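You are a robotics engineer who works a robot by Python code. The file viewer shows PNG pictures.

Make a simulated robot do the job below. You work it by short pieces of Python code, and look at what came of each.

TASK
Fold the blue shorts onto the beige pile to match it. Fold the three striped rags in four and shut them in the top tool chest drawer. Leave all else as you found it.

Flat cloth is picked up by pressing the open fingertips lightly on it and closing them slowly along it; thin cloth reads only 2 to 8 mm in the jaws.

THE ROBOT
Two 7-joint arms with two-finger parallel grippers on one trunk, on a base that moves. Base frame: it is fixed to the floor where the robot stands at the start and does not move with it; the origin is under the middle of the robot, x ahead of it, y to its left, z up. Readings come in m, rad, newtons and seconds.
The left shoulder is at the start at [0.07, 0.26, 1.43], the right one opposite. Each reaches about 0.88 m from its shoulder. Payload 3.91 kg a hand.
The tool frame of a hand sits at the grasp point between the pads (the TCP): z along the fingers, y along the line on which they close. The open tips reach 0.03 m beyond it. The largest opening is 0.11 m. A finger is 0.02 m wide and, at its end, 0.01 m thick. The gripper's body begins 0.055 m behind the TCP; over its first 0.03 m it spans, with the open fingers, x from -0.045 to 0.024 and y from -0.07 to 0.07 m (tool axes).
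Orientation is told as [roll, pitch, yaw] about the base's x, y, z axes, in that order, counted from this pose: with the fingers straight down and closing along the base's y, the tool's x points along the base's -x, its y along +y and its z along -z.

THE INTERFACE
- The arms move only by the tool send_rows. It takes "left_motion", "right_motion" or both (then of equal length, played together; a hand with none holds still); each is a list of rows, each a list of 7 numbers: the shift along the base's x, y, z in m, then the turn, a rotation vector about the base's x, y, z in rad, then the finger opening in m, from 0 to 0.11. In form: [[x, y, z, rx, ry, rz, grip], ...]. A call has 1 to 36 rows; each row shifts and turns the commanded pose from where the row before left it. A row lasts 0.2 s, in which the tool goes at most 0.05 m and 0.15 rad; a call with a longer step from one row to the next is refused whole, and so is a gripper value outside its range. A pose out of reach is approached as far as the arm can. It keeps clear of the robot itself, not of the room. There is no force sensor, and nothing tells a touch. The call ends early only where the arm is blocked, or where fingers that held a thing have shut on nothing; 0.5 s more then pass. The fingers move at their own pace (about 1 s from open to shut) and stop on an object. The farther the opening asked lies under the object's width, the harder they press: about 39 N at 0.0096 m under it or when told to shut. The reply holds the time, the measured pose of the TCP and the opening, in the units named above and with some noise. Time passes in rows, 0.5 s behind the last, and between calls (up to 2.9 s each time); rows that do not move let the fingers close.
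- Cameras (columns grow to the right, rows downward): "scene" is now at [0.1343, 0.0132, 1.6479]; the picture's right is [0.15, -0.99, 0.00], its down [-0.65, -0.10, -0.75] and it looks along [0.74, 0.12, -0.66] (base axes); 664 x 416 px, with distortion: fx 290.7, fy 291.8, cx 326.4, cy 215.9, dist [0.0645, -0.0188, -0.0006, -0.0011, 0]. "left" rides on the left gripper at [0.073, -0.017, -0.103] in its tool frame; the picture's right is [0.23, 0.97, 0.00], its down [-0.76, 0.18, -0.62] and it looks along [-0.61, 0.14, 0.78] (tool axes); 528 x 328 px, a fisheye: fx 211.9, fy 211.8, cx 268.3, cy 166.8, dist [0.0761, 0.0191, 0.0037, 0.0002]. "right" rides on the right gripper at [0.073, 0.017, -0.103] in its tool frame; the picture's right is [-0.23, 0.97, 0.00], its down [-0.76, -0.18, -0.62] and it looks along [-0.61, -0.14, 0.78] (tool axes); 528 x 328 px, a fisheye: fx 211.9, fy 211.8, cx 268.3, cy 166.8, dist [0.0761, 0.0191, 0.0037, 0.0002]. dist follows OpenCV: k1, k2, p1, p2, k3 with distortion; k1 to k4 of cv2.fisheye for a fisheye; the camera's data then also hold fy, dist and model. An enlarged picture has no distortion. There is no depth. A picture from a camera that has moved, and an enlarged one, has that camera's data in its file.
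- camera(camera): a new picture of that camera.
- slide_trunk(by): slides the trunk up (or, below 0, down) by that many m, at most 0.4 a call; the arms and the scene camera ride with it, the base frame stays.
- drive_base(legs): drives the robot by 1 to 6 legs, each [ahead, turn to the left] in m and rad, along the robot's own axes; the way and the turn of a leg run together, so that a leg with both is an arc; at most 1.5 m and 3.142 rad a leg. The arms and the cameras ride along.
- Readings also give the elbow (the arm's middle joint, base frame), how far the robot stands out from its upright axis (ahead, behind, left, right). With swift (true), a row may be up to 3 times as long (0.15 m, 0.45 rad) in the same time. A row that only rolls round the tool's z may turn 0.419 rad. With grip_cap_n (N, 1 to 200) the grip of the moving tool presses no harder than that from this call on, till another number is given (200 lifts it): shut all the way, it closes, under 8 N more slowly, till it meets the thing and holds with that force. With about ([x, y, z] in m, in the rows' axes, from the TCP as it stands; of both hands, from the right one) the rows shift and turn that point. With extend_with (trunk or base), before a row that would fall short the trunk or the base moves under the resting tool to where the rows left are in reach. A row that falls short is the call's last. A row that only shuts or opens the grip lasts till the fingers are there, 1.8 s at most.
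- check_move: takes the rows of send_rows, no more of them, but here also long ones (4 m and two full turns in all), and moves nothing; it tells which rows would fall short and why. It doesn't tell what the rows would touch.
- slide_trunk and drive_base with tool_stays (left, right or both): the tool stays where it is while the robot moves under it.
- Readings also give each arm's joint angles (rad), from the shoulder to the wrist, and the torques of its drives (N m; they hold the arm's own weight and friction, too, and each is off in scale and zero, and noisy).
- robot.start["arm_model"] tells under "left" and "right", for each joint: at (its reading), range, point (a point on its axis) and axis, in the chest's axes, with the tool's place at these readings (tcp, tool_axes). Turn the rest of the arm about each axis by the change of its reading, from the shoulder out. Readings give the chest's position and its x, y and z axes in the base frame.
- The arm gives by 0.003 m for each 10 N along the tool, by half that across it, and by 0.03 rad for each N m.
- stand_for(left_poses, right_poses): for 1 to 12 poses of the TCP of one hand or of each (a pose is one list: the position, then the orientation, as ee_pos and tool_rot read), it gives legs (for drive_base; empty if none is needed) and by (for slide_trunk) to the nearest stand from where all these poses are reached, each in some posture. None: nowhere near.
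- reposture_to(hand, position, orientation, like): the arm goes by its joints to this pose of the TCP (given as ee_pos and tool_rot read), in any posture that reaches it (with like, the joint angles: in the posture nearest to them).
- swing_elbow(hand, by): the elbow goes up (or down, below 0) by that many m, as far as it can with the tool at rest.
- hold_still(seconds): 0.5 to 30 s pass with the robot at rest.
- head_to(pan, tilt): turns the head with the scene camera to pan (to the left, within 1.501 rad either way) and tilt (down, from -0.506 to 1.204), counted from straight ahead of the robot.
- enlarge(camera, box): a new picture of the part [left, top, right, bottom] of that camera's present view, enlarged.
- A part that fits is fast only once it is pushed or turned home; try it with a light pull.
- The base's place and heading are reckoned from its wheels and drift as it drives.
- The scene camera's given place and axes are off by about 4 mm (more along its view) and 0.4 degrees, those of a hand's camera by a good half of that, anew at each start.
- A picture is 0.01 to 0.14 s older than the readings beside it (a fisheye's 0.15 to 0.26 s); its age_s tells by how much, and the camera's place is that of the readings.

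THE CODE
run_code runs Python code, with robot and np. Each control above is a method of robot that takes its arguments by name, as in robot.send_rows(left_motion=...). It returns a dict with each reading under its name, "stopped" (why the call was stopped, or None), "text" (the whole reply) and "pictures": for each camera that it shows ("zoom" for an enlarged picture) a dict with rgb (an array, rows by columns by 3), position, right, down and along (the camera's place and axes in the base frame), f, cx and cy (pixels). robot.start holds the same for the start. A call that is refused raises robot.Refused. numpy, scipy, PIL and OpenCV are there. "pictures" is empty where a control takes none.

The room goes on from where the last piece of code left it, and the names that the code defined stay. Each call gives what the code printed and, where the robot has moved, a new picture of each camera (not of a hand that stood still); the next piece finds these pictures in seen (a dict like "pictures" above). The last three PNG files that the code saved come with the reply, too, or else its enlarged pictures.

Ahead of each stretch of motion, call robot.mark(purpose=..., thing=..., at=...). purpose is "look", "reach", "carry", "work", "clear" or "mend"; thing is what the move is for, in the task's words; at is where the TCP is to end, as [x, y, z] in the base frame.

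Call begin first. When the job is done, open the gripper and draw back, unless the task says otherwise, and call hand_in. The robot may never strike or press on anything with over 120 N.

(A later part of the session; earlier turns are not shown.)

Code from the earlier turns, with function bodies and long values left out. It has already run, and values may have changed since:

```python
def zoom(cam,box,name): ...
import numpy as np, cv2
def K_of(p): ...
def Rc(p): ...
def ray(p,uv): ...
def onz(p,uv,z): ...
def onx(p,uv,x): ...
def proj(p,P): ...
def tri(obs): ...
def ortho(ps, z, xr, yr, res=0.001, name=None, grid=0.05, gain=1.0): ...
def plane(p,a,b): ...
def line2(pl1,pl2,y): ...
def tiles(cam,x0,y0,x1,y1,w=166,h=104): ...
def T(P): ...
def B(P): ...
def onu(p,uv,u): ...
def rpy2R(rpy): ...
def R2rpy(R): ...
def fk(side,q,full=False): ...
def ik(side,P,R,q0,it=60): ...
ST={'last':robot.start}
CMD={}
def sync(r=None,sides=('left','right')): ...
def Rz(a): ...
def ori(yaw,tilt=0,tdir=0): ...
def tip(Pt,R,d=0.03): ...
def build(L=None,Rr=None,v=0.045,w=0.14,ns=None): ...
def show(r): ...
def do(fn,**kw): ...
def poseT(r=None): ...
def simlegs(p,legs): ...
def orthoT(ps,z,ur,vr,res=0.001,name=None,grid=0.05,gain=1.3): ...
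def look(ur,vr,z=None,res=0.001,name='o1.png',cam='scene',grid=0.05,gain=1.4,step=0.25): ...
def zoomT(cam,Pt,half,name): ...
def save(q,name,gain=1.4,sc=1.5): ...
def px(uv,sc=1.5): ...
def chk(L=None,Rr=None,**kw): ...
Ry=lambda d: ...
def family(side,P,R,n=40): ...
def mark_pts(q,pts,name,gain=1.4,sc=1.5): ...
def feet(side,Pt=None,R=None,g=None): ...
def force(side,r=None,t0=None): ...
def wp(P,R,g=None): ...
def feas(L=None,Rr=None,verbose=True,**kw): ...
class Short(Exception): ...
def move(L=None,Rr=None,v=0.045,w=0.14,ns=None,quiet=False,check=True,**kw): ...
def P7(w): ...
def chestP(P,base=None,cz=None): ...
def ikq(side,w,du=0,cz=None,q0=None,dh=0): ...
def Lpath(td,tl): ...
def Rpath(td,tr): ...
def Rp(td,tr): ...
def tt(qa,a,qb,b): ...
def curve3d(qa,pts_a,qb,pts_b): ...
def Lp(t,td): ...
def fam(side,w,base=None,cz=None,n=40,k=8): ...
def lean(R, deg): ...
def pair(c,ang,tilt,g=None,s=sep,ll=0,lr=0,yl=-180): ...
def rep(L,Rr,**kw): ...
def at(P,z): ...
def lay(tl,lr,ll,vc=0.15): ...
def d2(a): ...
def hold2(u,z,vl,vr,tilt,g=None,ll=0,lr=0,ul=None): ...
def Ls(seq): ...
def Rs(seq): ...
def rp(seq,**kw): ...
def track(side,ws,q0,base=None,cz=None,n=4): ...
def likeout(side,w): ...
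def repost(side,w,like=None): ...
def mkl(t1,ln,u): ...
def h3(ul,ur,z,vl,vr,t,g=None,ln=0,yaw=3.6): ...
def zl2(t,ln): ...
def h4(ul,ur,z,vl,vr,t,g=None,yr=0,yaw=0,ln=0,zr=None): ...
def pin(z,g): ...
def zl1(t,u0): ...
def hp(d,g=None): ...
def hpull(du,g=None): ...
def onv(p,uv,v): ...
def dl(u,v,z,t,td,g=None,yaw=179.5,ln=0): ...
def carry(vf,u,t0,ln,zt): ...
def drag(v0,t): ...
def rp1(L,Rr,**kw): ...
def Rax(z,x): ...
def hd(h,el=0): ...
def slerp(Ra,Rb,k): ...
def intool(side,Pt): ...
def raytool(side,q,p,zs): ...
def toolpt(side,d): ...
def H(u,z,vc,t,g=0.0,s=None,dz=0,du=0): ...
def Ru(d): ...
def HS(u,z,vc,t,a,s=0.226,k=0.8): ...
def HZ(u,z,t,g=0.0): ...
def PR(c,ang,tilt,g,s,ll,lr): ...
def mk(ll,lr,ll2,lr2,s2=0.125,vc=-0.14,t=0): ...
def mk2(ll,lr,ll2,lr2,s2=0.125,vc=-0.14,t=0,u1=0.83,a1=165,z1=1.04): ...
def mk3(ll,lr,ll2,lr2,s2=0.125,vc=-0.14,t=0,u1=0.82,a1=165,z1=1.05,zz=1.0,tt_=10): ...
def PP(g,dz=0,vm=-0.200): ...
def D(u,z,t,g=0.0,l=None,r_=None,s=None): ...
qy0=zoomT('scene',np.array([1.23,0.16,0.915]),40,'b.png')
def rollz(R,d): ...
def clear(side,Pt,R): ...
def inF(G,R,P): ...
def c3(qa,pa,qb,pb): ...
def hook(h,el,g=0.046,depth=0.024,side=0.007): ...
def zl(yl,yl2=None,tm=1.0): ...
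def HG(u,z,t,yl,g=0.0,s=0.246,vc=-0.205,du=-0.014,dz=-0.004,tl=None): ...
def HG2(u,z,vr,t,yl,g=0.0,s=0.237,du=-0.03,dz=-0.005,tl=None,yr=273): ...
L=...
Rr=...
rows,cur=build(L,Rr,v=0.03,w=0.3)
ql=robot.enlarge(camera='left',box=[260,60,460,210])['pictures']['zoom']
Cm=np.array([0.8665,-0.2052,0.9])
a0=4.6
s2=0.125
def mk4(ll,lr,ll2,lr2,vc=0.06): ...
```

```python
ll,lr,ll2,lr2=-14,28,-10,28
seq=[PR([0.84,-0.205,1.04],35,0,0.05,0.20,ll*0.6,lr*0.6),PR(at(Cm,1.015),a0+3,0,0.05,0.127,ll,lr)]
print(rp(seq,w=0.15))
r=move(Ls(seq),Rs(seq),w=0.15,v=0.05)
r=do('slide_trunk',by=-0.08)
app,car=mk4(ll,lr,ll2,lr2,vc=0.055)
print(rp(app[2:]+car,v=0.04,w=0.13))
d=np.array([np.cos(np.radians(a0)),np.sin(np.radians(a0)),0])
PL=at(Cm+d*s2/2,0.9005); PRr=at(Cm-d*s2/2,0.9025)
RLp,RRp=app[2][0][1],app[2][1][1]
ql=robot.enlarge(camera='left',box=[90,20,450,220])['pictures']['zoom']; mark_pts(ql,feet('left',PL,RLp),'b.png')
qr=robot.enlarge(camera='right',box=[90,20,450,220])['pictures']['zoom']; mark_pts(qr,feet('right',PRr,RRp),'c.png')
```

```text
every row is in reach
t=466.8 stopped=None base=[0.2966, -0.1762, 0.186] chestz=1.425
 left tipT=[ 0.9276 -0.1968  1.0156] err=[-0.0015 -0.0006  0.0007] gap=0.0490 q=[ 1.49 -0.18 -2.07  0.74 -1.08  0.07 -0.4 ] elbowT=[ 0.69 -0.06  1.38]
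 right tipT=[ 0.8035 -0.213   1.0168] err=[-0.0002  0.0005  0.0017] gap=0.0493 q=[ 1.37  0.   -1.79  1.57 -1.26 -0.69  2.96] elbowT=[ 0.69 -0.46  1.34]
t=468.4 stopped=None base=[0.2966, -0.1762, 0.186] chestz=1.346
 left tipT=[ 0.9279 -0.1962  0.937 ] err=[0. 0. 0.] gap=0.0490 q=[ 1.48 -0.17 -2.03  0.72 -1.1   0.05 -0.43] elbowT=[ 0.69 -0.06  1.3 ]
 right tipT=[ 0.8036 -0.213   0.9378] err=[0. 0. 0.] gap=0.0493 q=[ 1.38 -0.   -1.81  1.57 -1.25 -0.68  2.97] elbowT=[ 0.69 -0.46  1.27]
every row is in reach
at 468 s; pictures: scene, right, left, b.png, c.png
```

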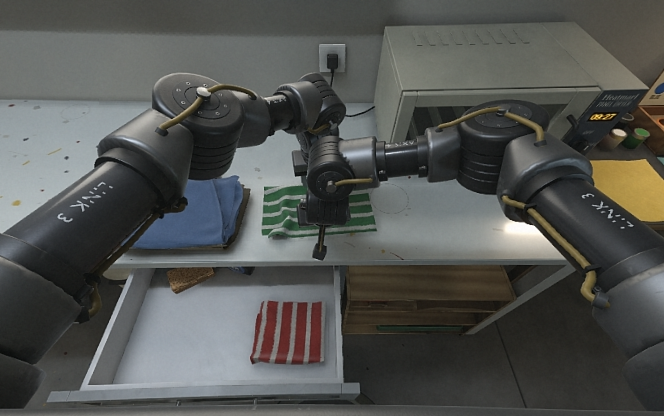

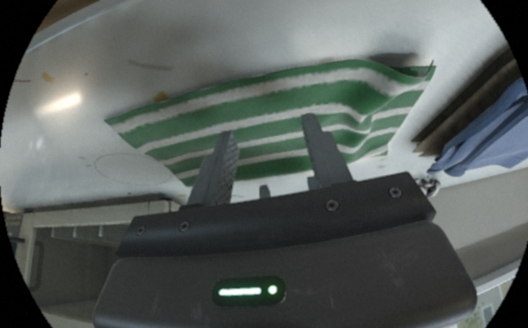

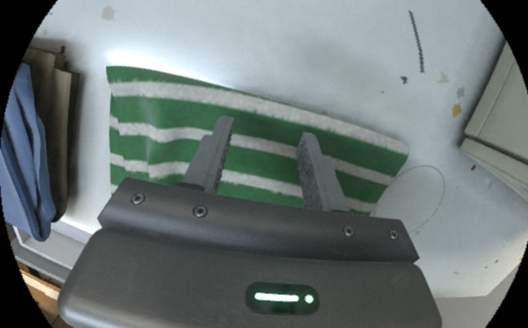

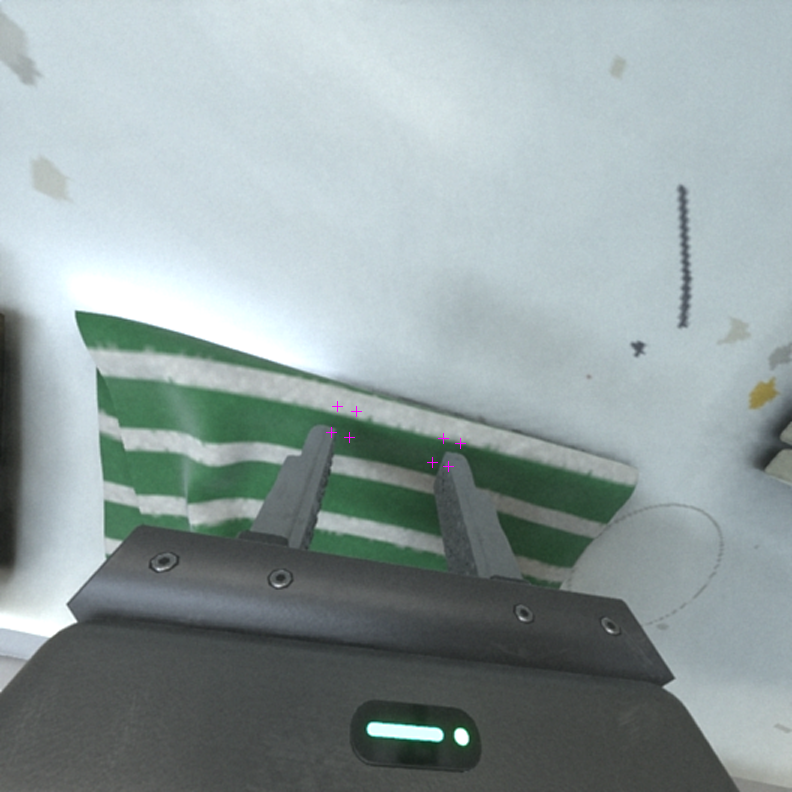

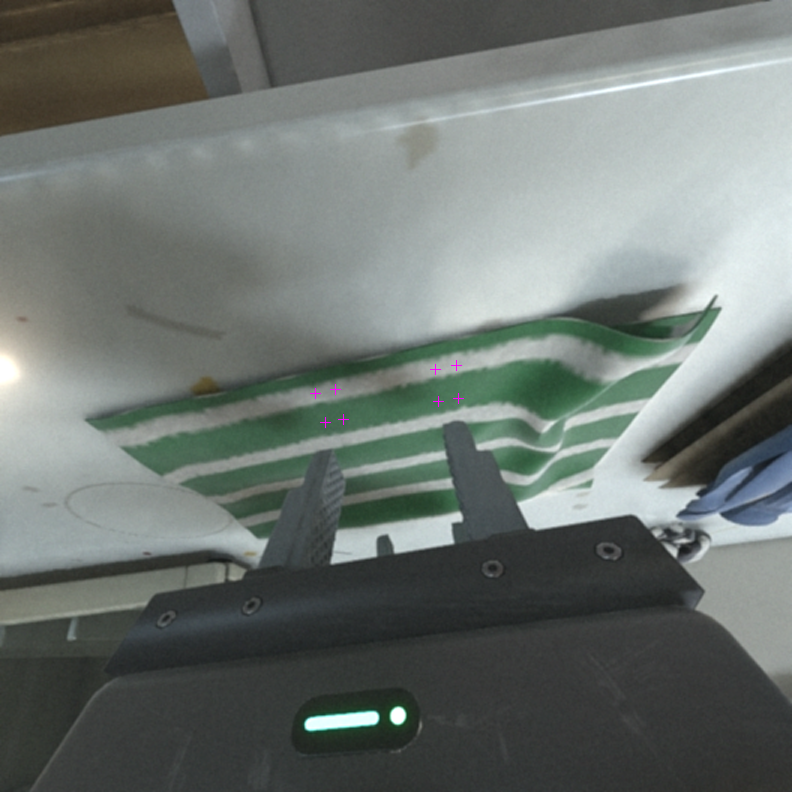

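```python
a_=T(onz(qr,px((85,420)),0.903)); b_=T(onz(qr,px((721,308)),0.902)); mn=(a_+b_)/2; print(a_,b_,mn)
a_=T(onz(ql,px((76,311)),0.905)); b_=T(onz(ql,px((637,467)),0.908)); mf=(a_+b_)/2; print(a_,b_,mf)
dv=((mn[1]-(-0.2125))+(mf[1]-(-0.198)))/2; print(dv)
Cm=np.array([0.8655,-0.2052+float(np.clip(dv,-0.004,0.004)),0.9])
def PP(g,dz=0):
    L,Rr=PR(Cm,a0,0,g,s2,ll,lr)
    return (L[0]+np.array([0,0,0.0005+dz]),L[1],g),(Rr[0]+np.array([0,0,0.0025+dz]),Rr[1],g)
seq=[PP(0.05,0.008),PP(0.05)]
r=move(Ls(seq),Rs(seq),v=0.025)
```

```text
[ 0.7934 -0.356   0.903 ] [ 0.7792 -0.0642  0.902 ] [ 0.7863 -0.2101  0.9025]
[ 0.9309 -0.0435  0.905 ] [ 0.9646 -0.3355  0.908 ] [ 0.9478 -0.1895  0.9065]
0.005445776372087083
t=469.4 stopped=None base=[0.2966, -0.1762, 0.186] chestz=1.346
 left tipT=[ 0.9272 -0.1968  0.904 ] err=[-0.0006 -0.0007  0.0035] gap=0.0490 q=[ 1.42 -0.17 -2.07  0.69 -1.02  0.04 -0.51] elbowT=[ 0.69 -0.06  1.28]
 right tipT=[ 0.8032 -0.2057  0.9071] err=[-0.0004  0.0005  0.0045] gap=0.0493 q=[ 1.32 -0.05 -1.83  1.46 -1.21 -0.72  2.96] elbowT=[ 0.69 -0.44  1.24]
at 469 s; pictures: scene, right, left
```

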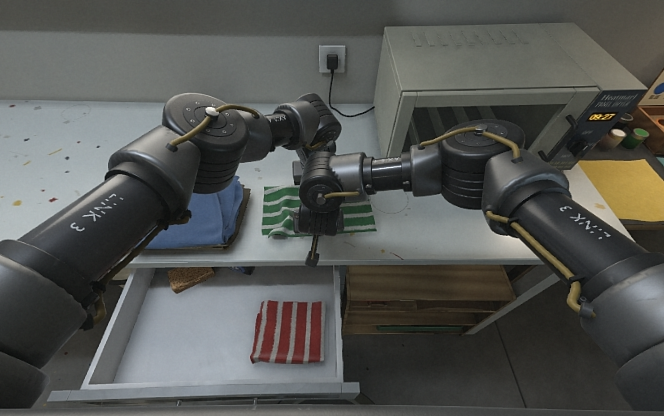

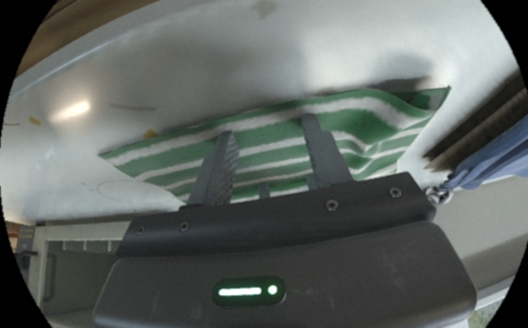

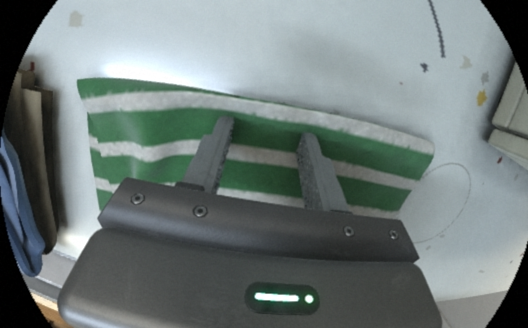

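```python
robot.mark(purpose='work',thing='green striped rag',at=list(map(float,PP(0,0.15)[1][0])))
seq=[PP(0.033,0.0003),PP(0.016,0.0006),PP(0.0,0.001)]
r=move(Ls(seq),Rs(seq))
seq=[PR(at(Cm,0.945),a0+2,0,0,s2,ll,lr)]
r=move(Ls(seq),Rs(seq),v=0.02)
ql=robot.enlarge(camera='left',box=[120,20,420,220])['pictures']['zoom']; save(ql,'b.png')
qr=robot.enlarge(camera='right',box=[120,20,420,220])['pictures']['zoom']; save(qr,'c.png')
```

```text
t=476.2 stopped=None base=[0.2966, -0.1762, 0.186] chestz=1.346
 left tipT=[ 0.927  -0.1972  0.9043] err=[-0.0007 -0.0012  0.0028] gap=0.0077 q=[ 1.42 -0.17 -2.07  0.7  -1.02  0.04 -0.51] elbowT=[ 0.69 -0.06  1.28]
 right tipT=[ 0.8028 -0.2063  0.9072] err=[-0.0006 -0.0002  0.0036] gap=0.0025 q=[ 1.31 -0.04 -1.83  1.47 -1.21 -0.72  2.96] elbowT=[ 0.69 -0.44  1.24]
t=477.9 stopped=None base=[0.2966, -0.1762, 0.186] chestz=1.345
 left tipT=[ 0.9277 -0.1943  0.9439] err=[ 0.0001 -0.0003 -0.0011] gap=0.0034 q=[ 1.5  -0.13 -2.01  0.8  -1.1   0.02 -0.44] elbowT=[ 0.7  -0.05  1.31]
 right tipT=[ 0.8038 -0.2091  0.9445] err=[ 0.0006 -0.0006 -0.0005] gap=0.0025 q=[ 1.39 -0.02 -1.79  1.56 -1.29 -0.66  3.  ] elbowT=[ 0.69 -0.45  1.27]
at 478 s; pictures: scene, right, left, b.png, c.png
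```

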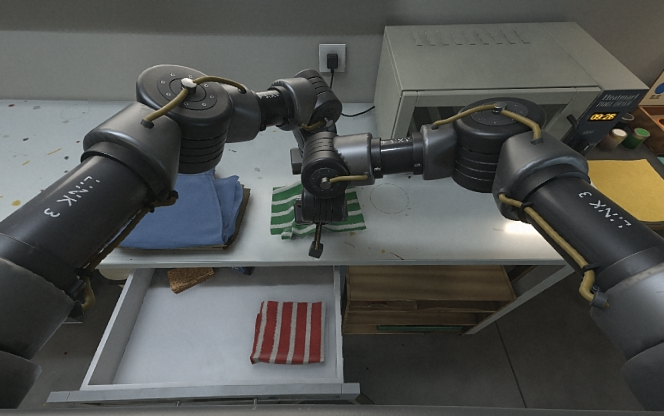

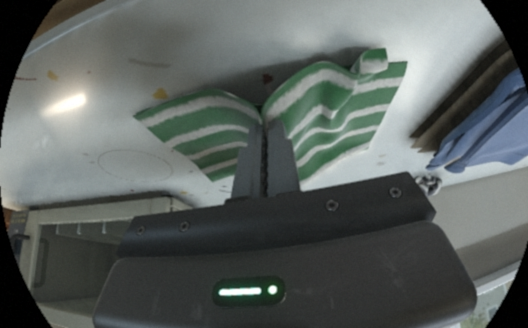

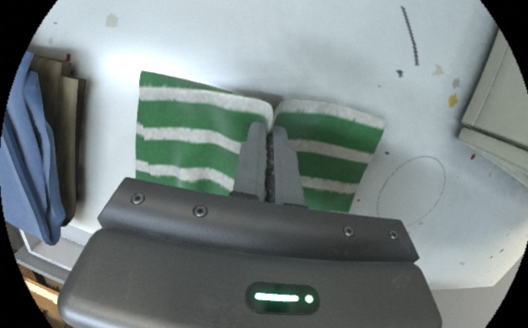

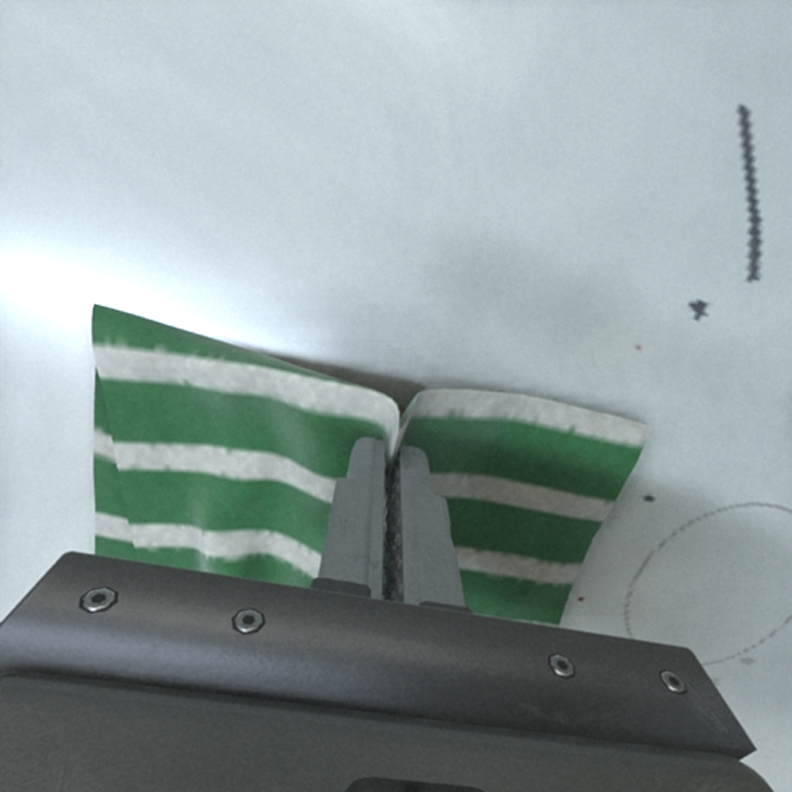

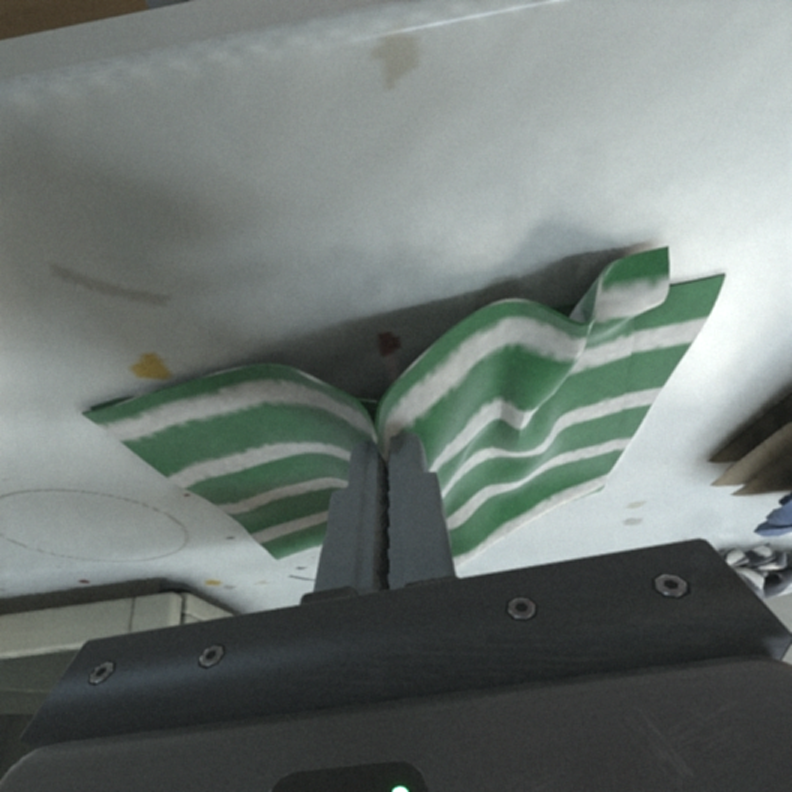

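```python
import inspect
def tp(w):
    P,R,g=w
    return T(P+R[:,2]*0.03)
for c in car:
    print(np.round(tp(c[0]),3),np.round(tp(c[1]),3),c[0][2], round(np.linalg.norm(tp(c[0])-tp(c[1])),3))
print(ST['last']['text'])
print(rp(car[0:4]))
```

```text
[ 0.916 -0.186  0.99 ] [ 0.794 -0.214  0.99 ] 0 0.125
[ 0.884 -0.159  1.06 ] [ 0.776 -0.221  1.06 ] 0 0.125
[ 0.761 -0.066  1.08 ] [ 0.699 -0.174  1.08 ] 0 0.125
[0.655 0.117 1.06 ] [ 0.655 -0.008  1.06 ] 0 0.125
[0.68  0.118 0.91 ] [ 0.68  -0.008  0.91 ] 0 0.125
[0.595 0.117 0.83 ] [ 0.595 -0.008  0.83 ] 0 0.125
[0.522 0.118 0.778] [ 0.522 -0.007  0.778] 0 0.125
t: 477.9
left_ee_pos: [0.9407, -0.0188, 0.973]
left_tool_rot: [-0.002, 0.246, -2.838]
left_finger_gap: 0.0034
left_joint angles: [1.499, -0.134, -2.011, 0.803, -1.098, 0.019, -0.442]
left_joint torques: [31.13, -0.5, 4.93, -0.97, 0.4, -0.21, 0.03]
left_elbow: [0.692, 0.083, 1.306]
right_ee_pos: [0.8154, -0.0585, 0.971]
right_tool_rot: [-0.004, -0.487, 0.307]
right_finger_gap: 0.0025
right_joint angles: [1.388, -0.021, -1.791, 1.557, -1.29, -0.663, 3.002]
right_joint torques: [16.83, -1.54, 9.99, -0.17, 0.16, -0.3, -0.04]
right_elbow: [0.767, -0.313, 1.27]
left joints allow a turn about the tool's z of: [2.967, -5.585]
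right joints allow a turn about the tool's z of: [0.0, -6.283]
trunk travel left (down, up): [-0.855, 0.085]
robot x, y, heading: [0.2966, -0.1762, 0.186]
stands out: [0.73, 0.28, 0.32, 0.32]
chest position: [0.2941, -0.1767, 1.3454]
chest axes: [[0.9828, 0.1845, -0.0004], [-0.1845, 0.9828, 0.0], [0.0003, 0.0001, 1.0]]
head pan, tilt: [0.002, 0.948]
every row is in reach
at 478 s; pictures: scene
```

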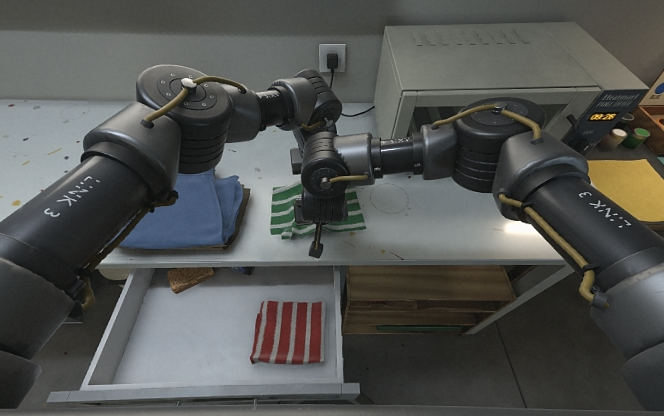

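```python
vc=0.055
robot.mark(purpose="carry",thing="green striped rag",at=[float(x) for x in car[3][0][0]])
r=move([c[0] for c in car[0:4]],[c[1] for c in car[0:4]],v=0.035,w=0.12)
print(r['left_finger_gap'],r['right_finger_gap'],r['stopped'])
```

```text
t=482.5 stopped=None base=[0.2966, -0.1762, 0.186] chestz=1.346
 left tipT=[0.6545 0.1181 1.0585] err=[-0.0004  0.0003 -0.0015] gap=0.0031 q=[ 2.    0.75 -2.22  2.31 -1.29 -0.    1.47] elbowT=[0.6  0.27 1.45]
 right tipT=[ 0.6558 -0.0083  1.0591] err=[ 0.0008 -0.0007 -0.0009] gap=0.0025 q=[ 1.58 -0.22 -1.67  1.6  -0.99 -0.11  1.78] elbowT=[ 0.69 -0.38  1.34]
0.0031 0.0025 None
at 483 s; pictures: scene, right, left
```

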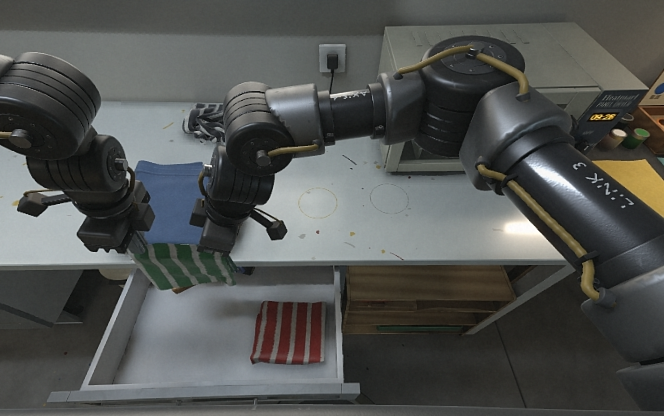

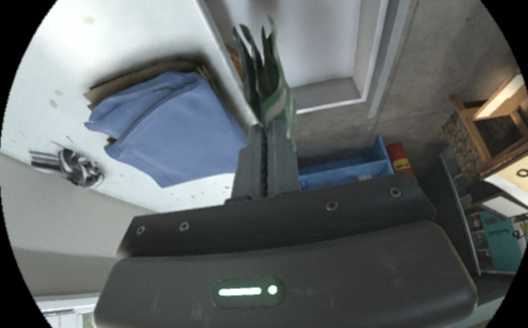

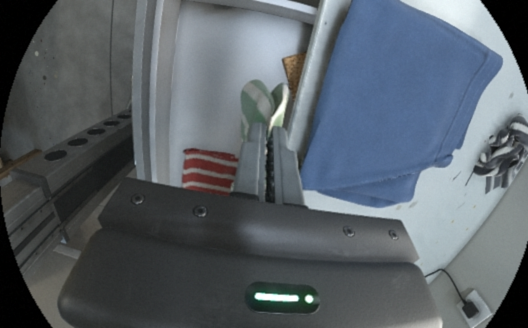

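```python
a=robot.enlarge(camera='scene',box=[110,210,270,310])
b=robot.enlarge(camera='right',box=[190,0,350,150])
c=robot.enlarge(camera='left',box=[190,40,350,180])
```

```text
at 485 s; pictures: 2328_zoom.png, 2329_zoom.png, 2330_zoom.png
```

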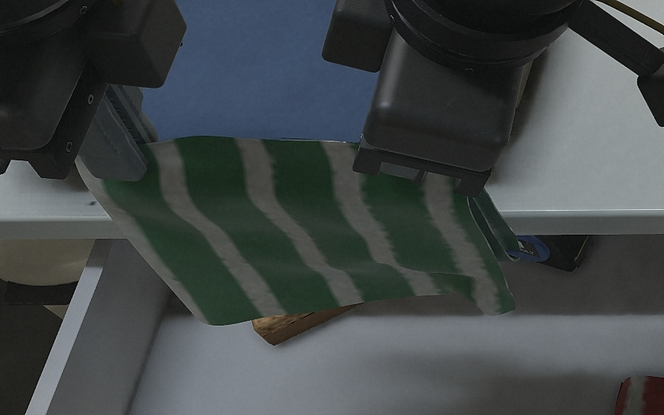

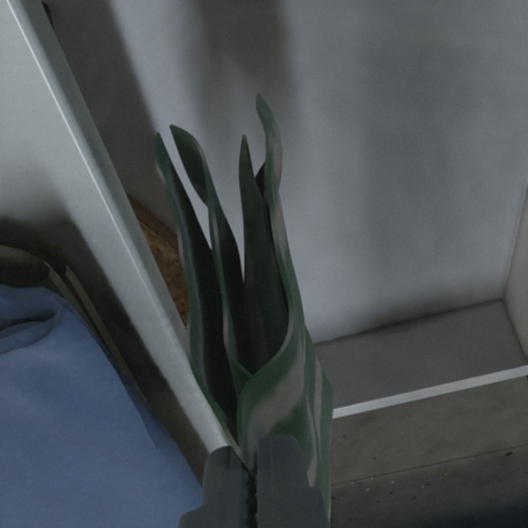

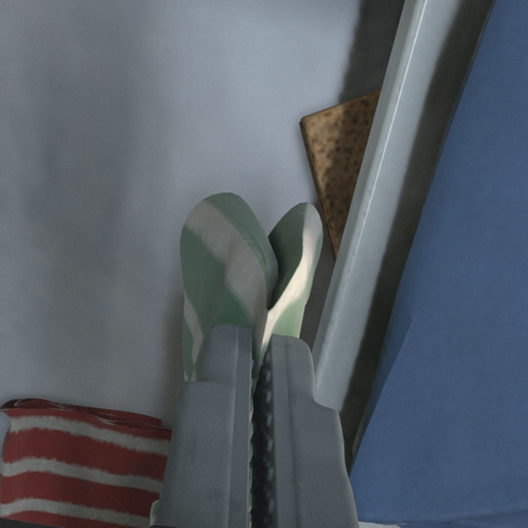

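```python
seq=[D(0.655,0.97,5),D(0.678,0.91,22),D(0.662,0.878,22),D(0.633,0.845,20)]
rest=[D(0.595,0.83,10),D(0.56,0.806,0),D(0.536,0.787,-7),D(0.522,0.778,-10)]
for c in seq+rest: print(np.round(tp(c[0]),3),np.round(tp(c[1]),3))
print(rp(seq+rest))
```

```text
[0.655 0.117 0.97 ] [ 0.655 -0.008  0.97 ]
[0.678 0.118 0.91 ] [ 0.678 -0.007  0.91 ]
[0.662 0.118 0.878] [ 0.662 -0.007  0.878]
[0.633 0.117 0.845] [ 0.633 -0.007  0.845]
[0.595 0.117 0.83 ] [ 0.595 -0.008  0.83 ]
[0.56  0.118 0.806] [ 0.56  -0.007  0.806]
[0.536 0.117 0.787] [ 0.536 -0.008  0.787]
[0.522 0.118 0.778] [ 0.522 -0.007  0.778]
every row is in reach
at 485 s; pictures: scene
```

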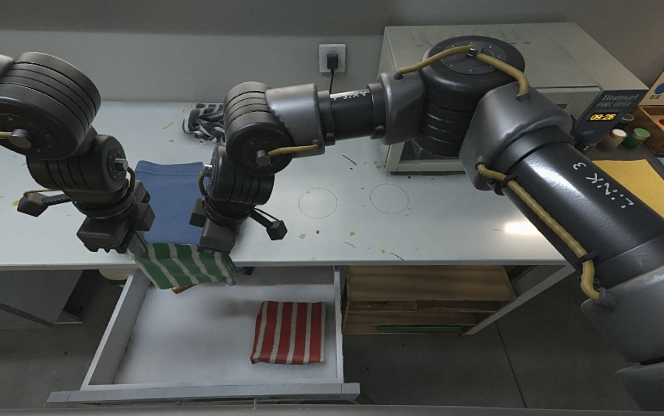

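```python
robot.mark(purpose="carry",thing="green striped rag",at=[float(x) for x in rest[-1][0][0]])
r=move([c[0] for c in seq],[c[1] for c in seq],v=0.03,w=0.12)
```

```text
t=488.5 stopped=None base=[0.2966, -0.1762, 0.186] chestz=1.345
 left tipT=[0.6325 0.1184 0.8438] err=[-0.0007  0.0008 -0.0013] gap=0.0031 q=[ 1.24  0.8  -2.15  2.15 -1.04 -1.01  1.33] elbowT=[0.59 0.28 1.24]
 right tipT=[ 0.6334 -0.0083  0.8449] err=[ 0.0003 -0.0006 -0.0001] gap=0.0025 q=[ 1.09 -0.26 -1.99  1.45 -0.63 -0.76  1.3 ] elbowT=[ 0.64 -0.37  1.17]
at 488 s; pictures: scene, right, left
```

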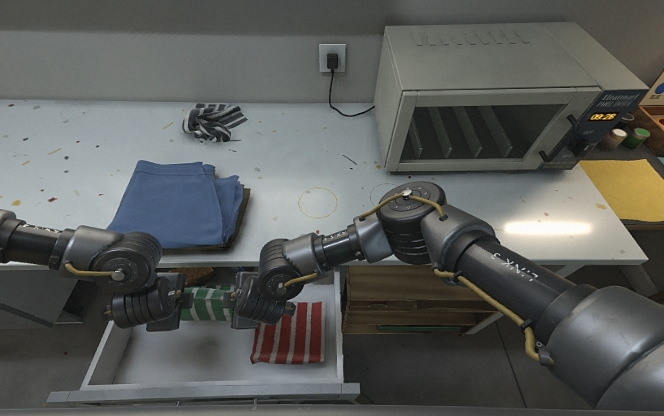

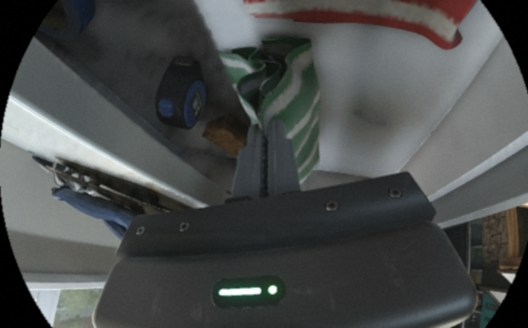

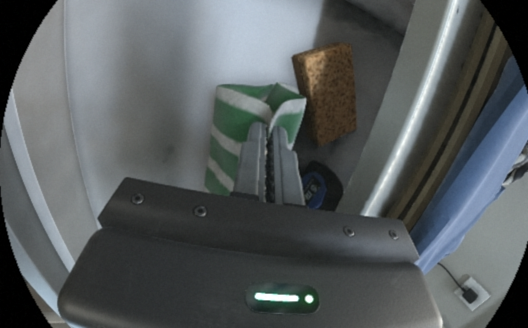

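```python
b=robot.enlarge(camera='right',box=[190,10,350,170])
c=robot.enlarge(camera='left',box=[190,50,350,200])
a=robot.enlarge(camera='scene',box=[150,255,290,345])
```

```text
at 488 s; pictures: 2336_zoom.png, 2337_zoom.png, 2338_zoom.png
```

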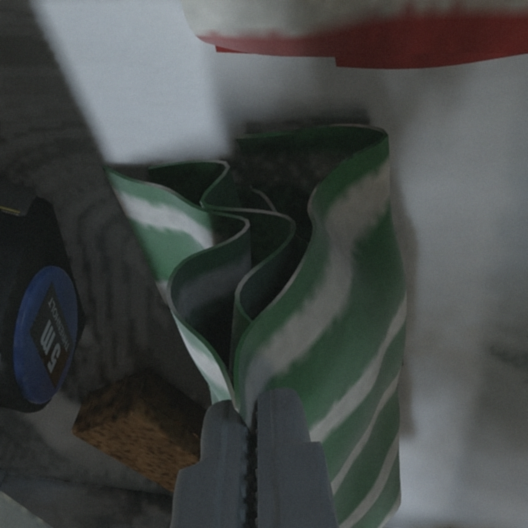

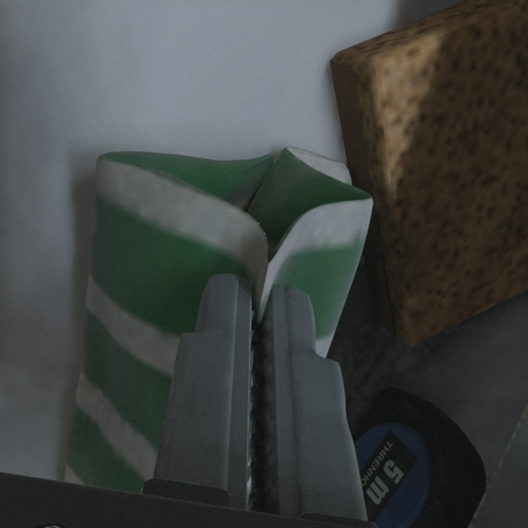

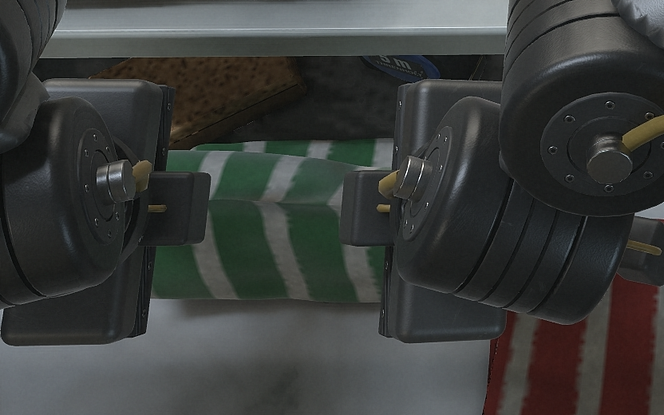

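```python
r=move([c[0] for c in rest],[c[1] for c in rest],v=0.025,w=0.12)
b=robot.enlarge(camera='right',box=[130,10,350,190])
c=robot.enlarge(camera='left',box=[190,30,410,210])
a=robot.enlarge(camera='scene',box=[130,265,310,385])
```

```text
t=491.0 stopped=None base=[0.2966, -0.1762, 0.186] chestz=1.345
 left tipT=[0.522  0.1175 0.7768] err=[ 0.0001 -0.     -0.0012] gap=0.0031 q=[ 1.13  0.72 -2.18  1.96 -1.08 -0.52  1.23] elbowT=[0.59 0.26 1.2 ]
 right tipT=[ 0.5224 -0.0082  0.7778] err=[ 0.0005 -0.0005 -0.0002] gap=0.0022 q=[ 0.89 -0.25 -1.91  1.26 -0.71 -0.34  1.33] elbowT=[ 0.6  -0.37  1.11]
at 491 s; pictures: scene, right, left, 2341_zoom.png, 2342_zoom.png, 2343_zoom.png
```

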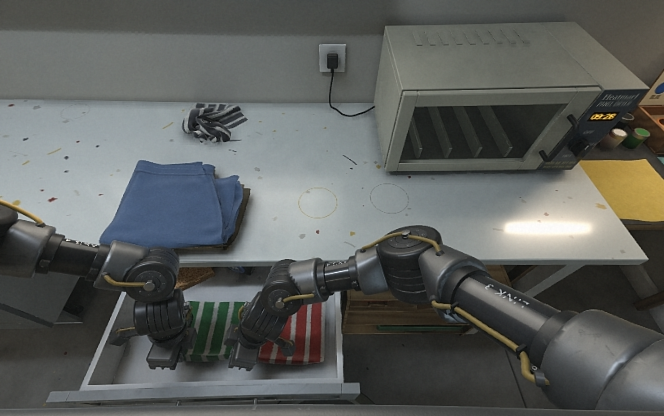

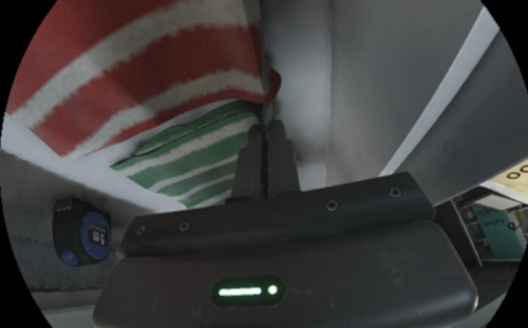

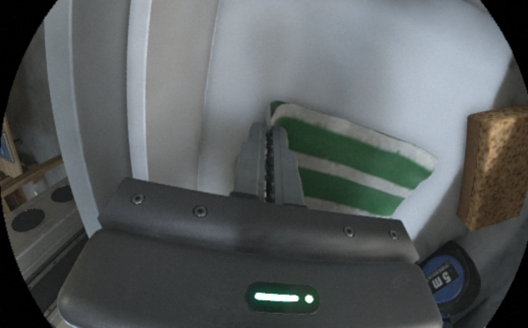

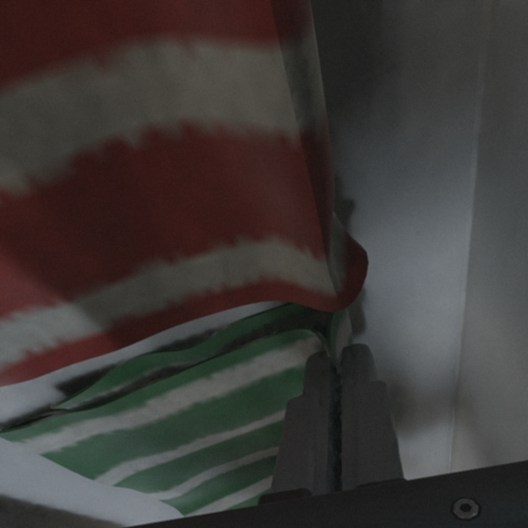

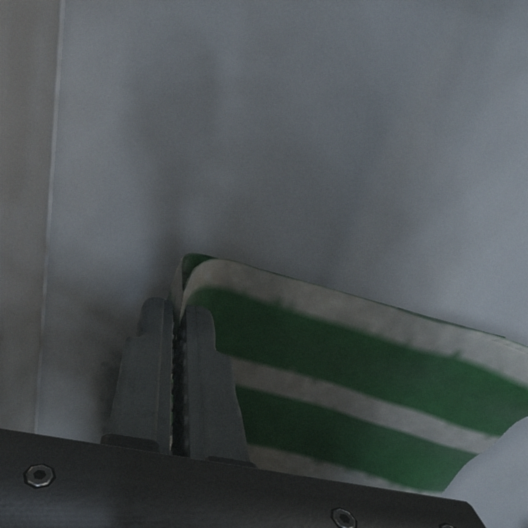

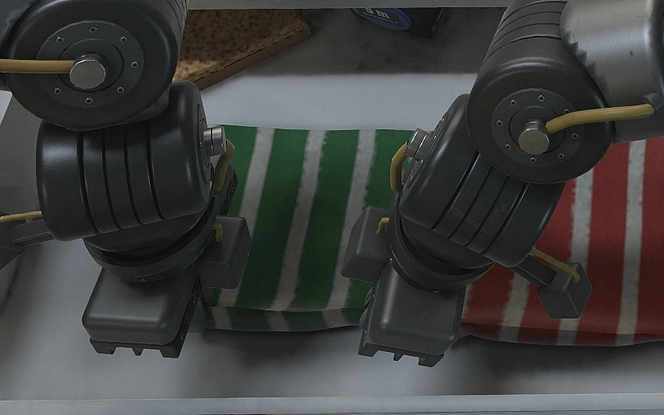

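```python
qg=robot.enlarge(camera='scene',box=[170,92,260,150])['pictures']['zoom']
from PIL import Image
im=qg['rgb'].astype(float); im=np.clip((im/255)**0.7*255*1.15,0,255).astype(np.uint8)
Image.fromarray(im).resize((im.shape[1]*2,im.shape[0]*2),Image.LANCZOS).save('g1.png')
```

```text
at 491 s; pictures: g1.png
```

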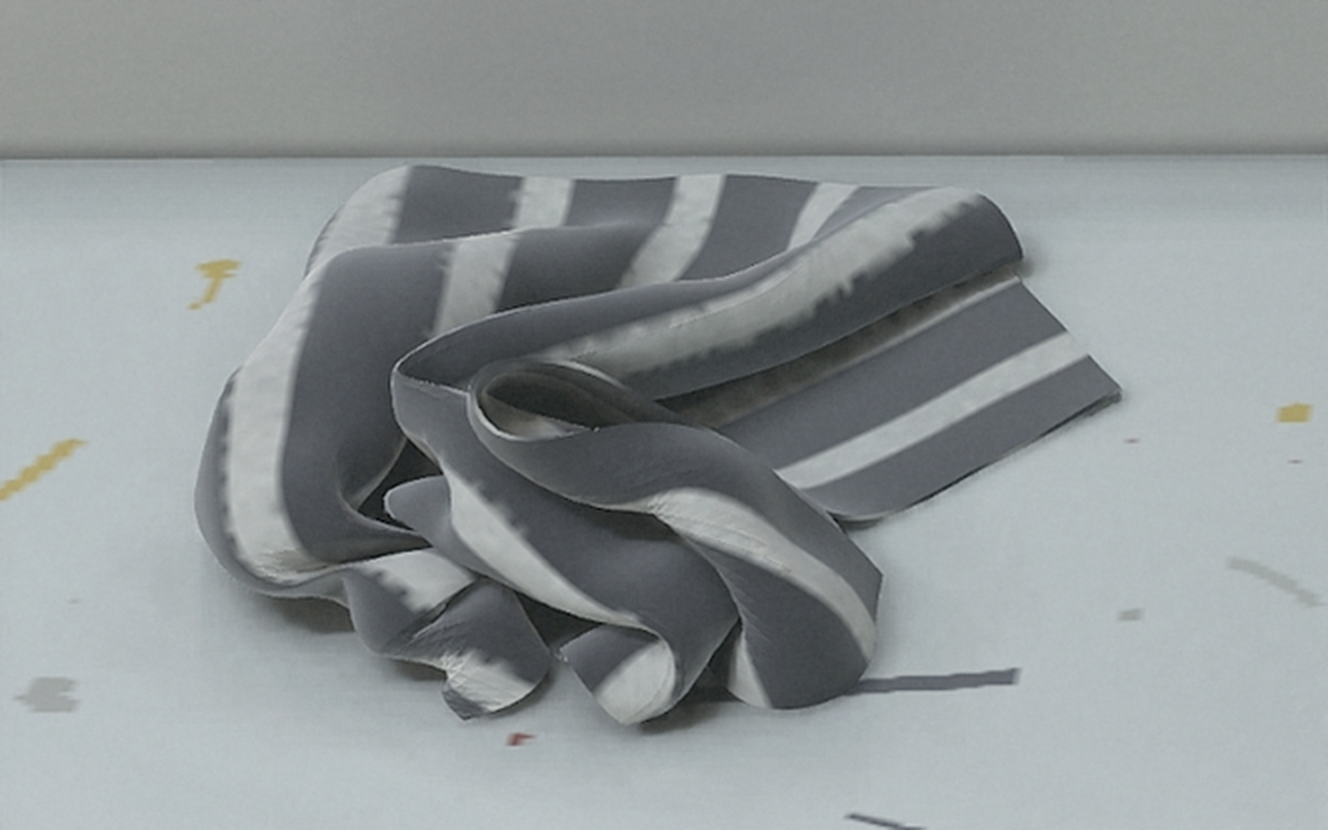

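```python
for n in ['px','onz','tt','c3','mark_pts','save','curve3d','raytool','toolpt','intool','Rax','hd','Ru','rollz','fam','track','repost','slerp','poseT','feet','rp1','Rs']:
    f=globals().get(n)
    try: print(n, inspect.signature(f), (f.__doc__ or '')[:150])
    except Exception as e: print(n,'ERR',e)
print(qy0['position'],T(np.array(qy0['position'])),qy0['rgb'].shape)
print(T(np.array(qg['position'])),qg['rgb'].shape)
im=qy0['rgb'].astype(float); im=np.clip((im/255)**0.7*255*1.15,0,255).astype(np.uint8)
Image.fromarray(im).resize((im.shape[1]*2,im.shape[0]*2),Image.LANCZOS).save('g0.png')
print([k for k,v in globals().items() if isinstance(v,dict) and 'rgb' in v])
```

```text
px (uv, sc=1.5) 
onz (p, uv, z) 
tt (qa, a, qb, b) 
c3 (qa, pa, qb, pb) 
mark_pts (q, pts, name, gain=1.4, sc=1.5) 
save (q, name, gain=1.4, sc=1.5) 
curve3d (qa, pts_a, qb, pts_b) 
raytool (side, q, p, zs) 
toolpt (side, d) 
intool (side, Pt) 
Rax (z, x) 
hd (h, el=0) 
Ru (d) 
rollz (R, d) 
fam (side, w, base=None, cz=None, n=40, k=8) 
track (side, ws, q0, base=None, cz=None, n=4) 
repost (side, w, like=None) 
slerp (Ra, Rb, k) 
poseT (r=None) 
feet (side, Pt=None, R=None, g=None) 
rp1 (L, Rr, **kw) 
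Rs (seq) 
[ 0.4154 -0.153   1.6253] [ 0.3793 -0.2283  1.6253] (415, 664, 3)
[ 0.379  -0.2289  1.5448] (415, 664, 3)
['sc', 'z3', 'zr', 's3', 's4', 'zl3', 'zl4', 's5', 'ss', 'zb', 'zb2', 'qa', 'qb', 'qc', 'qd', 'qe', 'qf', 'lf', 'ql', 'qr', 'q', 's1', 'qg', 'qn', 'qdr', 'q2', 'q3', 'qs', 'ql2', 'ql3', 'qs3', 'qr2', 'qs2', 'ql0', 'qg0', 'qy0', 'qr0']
at 491 s; pictures: g0.png
```

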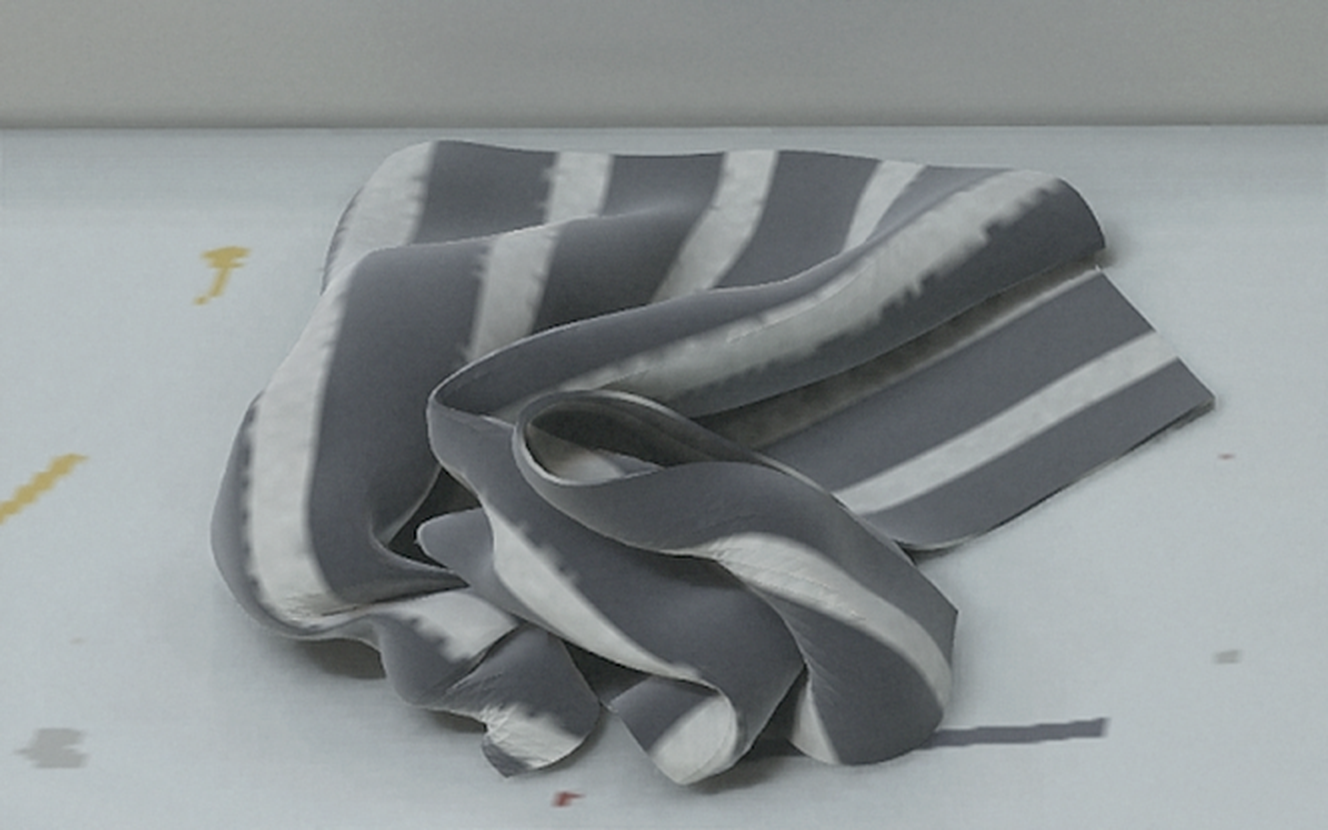

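```python
def t2(a,b): return tt(qg,(a[0]*.75,a[1]*.75),qy0,(b[0]*.75,b[1]*.75))
print('A',t2((1122,396),(1215,402)))
print('B',t2((881,573),(957,611)))
print('N',t2((465,719),(507,777)))
print('red fleck',t2((518,740),(566,799)))
print('long edge A',t2((1020,278),(1100,268)))
print('stripe/edge near B',t2((877,640),(951,690)))
print('loop left',t2((470,395),(514,430)))
for nm,p in dict(A=(1122,396),se=(850,525),le=(1020,278),B=(881,573),N=(465,719)).items():
    print(nm,[np.round(T(onz(qg,(p[0]/2,p[1]/2),z)),3) for z in (0.901,0.92,0.94)])
```

```text
[1.2573 0.0453 0.899 ] miss 0.0004
A [1.2573 0.0453 0.899 ]
[1.1746 0.0862 0.9113] miss 0.0002
B [1.1746 0.0862 0.9113]
[1.1276 0.1727 0.908 ] miss 0.0001
N [1.1276 0.1727 0.908 ]
[1.1244 0.1608 0.9048] miss 0.0003
red fleck [1.1244 0.1608 0.9048]
[1.2995 0.0768 0.903 ] miss 0.0001
long edge A [1.2995 0.0768 0.903 ]
[1.1472 0.0816 0.9142] miss 0.0005
stripe/edge near B [1.1472 0.0816 0.9142]
[1.1765 0.1661 0.9588] miss 0.0001
loop left [1.1765 0.1661 0.9588]
A [array([1.254, 0.045, 0.901]), array([1.229, 0.037, 0.92 ]), array([1.201, 0.028, 0.94 ])]
se [array([1.205, 0.102, 0.901]), array([1.181, 0.092, 0.92 ]), array([1.155, 0.082, 0.94 ])]
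le [array([1.302, 0.078, 0.901]), array([1.275, 0.069, 0.92 ]), array([1.246, 0.059, 0.94 ])]
B [array([1.187, 0.091, 0.901]), array([1.163, 0.082, 0.92 ]), array([1.138, 0.072, 0.94 ])]
N [array([1.136, 0.177, 0.901]), array([1.114, 0.165, 0.92 ]), array([1.09 , 0.152, 0.94 ])]
at 491 s; pictures: none, as the robot has not moved
```

```python
from scipy.spatial.transform import Rotation as Rot
Ac=np.array([1.255,0.045]); bis=np.array([0.127,0.992])
pc=Ac+bis*0.038
def rpy(R):
    R0=np.diag([-1.,1,-1])
    return [float(x) for x in Rot.from_matrix(R@R0.T).as_euler('xyz')]
print(rpy(CMD['left'][1]) if isinstance(CMD,dict) else CMD)
for t in (15,25,35):
    R=ori(-187,t,-7)
    P=tip([pc[0],pc[1],0.902],R)
    try:
        r=robot.stand_for(left_poses=[[float(x) for x in P]+rpy(R)])
        print(t,r['text'])
    except Exception as e: print(t,e)
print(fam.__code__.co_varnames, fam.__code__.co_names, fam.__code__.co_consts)
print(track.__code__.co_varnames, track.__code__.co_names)
```

```text
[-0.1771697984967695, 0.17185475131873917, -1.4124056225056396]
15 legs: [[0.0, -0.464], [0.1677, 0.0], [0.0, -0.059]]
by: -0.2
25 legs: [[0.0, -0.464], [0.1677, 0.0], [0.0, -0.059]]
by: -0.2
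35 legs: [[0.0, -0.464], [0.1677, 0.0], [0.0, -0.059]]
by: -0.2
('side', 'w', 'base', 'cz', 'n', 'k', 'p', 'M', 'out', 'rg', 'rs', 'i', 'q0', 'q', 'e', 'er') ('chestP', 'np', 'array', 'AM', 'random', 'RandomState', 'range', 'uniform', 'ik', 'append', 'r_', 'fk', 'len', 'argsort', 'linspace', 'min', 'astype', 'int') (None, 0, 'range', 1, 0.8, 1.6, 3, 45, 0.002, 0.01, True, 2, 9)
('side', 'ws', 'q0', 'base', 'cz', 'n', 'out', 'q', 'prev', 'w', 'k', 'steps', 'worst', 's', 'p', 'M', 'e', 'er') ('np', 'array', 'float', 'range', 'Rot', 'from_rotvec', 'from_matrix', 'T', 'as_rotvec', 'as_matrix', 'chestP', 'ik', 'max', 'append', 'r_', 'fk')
at 491 s; pictures: scene
```

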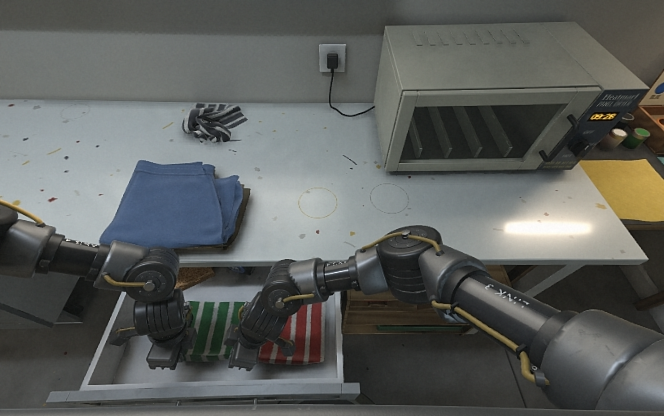

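```python
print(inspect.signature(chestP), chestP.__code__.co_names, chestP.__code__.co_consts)
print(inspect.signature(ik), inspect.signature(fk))
b0=np.array(ST['last']['robot x, y, heading']); print(b0, poseT())
def after(b,leg):
    a,th=leg; x,y,h=b
    if abs(th)<1e-6: return np.array([x+a*np.cos(h),y+a*np.sin(h),h])
    r_=a/th
    return np.array([x+r_*(np.sin(h+th)-np.sin(h)),y-r_*(np.cos(h+th)-np.cos(h)),h+th])
def wA(t,z=0.902,g=0.05):
    R=ori(-187,t,-7); return (tip([pc[0],pc[1],z],R),R,g)
import time
for leg in ([0.18,0],[0.16,-0.2],[0.16,-0.35],[0.1,-0.5]):
    b=after(b0,leg)
    for cz in (1.345,1.25,1.17):
        out=[]
        for t in (20,30,40):
            f=fam('left',wA(t),base=b,cz=cz,n=8,k=3)
            out.append(None if f is None or len(f)==0 else round(float(np.min(np.array(f)[:,3])),2))
        print(leg,np.round(T(np.r_[b[:2],0])[:2],3),cz,out)
```

```text
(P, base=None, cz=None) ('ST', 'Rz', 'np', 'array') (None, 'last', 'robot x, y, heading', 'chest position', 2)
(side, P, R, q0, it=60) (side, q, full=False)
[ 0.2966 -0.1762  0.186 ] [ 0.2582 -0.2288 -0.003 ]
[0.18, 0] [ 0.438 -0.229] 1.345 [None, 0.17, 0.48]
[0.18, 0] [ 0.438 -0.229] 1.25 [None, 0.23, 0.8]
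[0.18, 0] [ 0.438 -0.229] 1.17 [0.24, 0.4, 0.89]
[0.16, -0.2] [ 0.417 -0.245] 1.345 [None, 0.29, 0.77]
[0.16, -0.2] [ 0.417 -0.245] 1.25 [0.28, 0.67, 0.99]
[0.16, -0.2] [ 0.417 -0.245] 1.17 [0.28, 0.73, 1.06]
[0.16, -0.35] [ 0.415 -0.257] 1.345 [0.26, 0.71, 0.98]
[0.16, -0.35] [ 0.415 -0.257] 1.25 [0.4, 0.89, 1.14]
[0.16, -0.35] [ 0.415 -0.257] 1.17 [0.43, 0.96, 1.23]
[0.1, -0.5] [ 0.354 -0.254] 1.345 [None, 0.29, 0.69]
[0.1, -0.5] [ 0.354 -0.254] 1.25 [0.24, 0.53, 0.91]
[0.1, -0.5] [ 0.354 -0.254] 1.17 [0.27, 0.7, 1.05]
at 491 s; pictures: none, as the robot has not moved
```

```python
for leg in ([0.14,-0.3],[0.15,-0.25],[0.15,-0.3],[0.16,-0.25],[0.13,-0.35],[0.17,-0.15]):
    b=after(b0,leg); out=[]
    for t in (28,32,36):
        f=fam('left',wA(t),base=b,cz=1.345,n=8,k=3)
        out.append(None if f is None or len(f)==0 else round(float(np.min(np.array(f)[:,3])),2))
    print(leg,np.round(T(np.r_[b[:2],0])[:2],3),out)
def W(Pt,R,g): return (tip(Pt,R),R,g)
rel=[D(0.521,0.779,-10,g=.018),D(0.512,0.783,-13,g=.02),D(0.512,0.81,-12,g=.02),D(0.525,0.89,-5,g=.02)]
Lw=[c[0] for c in rel]; Rw=[c[1] for c in rel]
Lw+=[W([0.60,0.17,1.01],ori(-115,8,0),0.035),W([0.82,0.26,1.11],ori(-170,28,10),0.05)]
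Rr0=rel[-1][1][1]
Rw+=[W([0.57,-0.10,1.0],Rr0,0.025),W([0.63,-0.30,1.07],lean(Rr0,0),0.025)]
print(rp(list(zip(Lw,Rw))))
```

```text
[0.14, -0.3] [ 0.396 -0.25 ] [0.24, 0.44, 0.62]
[0.15, -0.25] [ 0.407 -0.248] [0.24, 0.46, 0.65]
[0.15, -0.3] [ 0.406 -0.252] [0.35, 0.59, 0.72]
[0.16, -0.25] [ 0.416 -0.249] [0.37, 0.61, 0.76]
[0.13, -0.35] [ 0.386 -0.252] [0.29, 0.41, 0.6]
[0.17, -0.15] [ 0.428 -0.242] [0.24, 0.47, 0.65]
every row is in reach
at 491 s; pictures: scene
```

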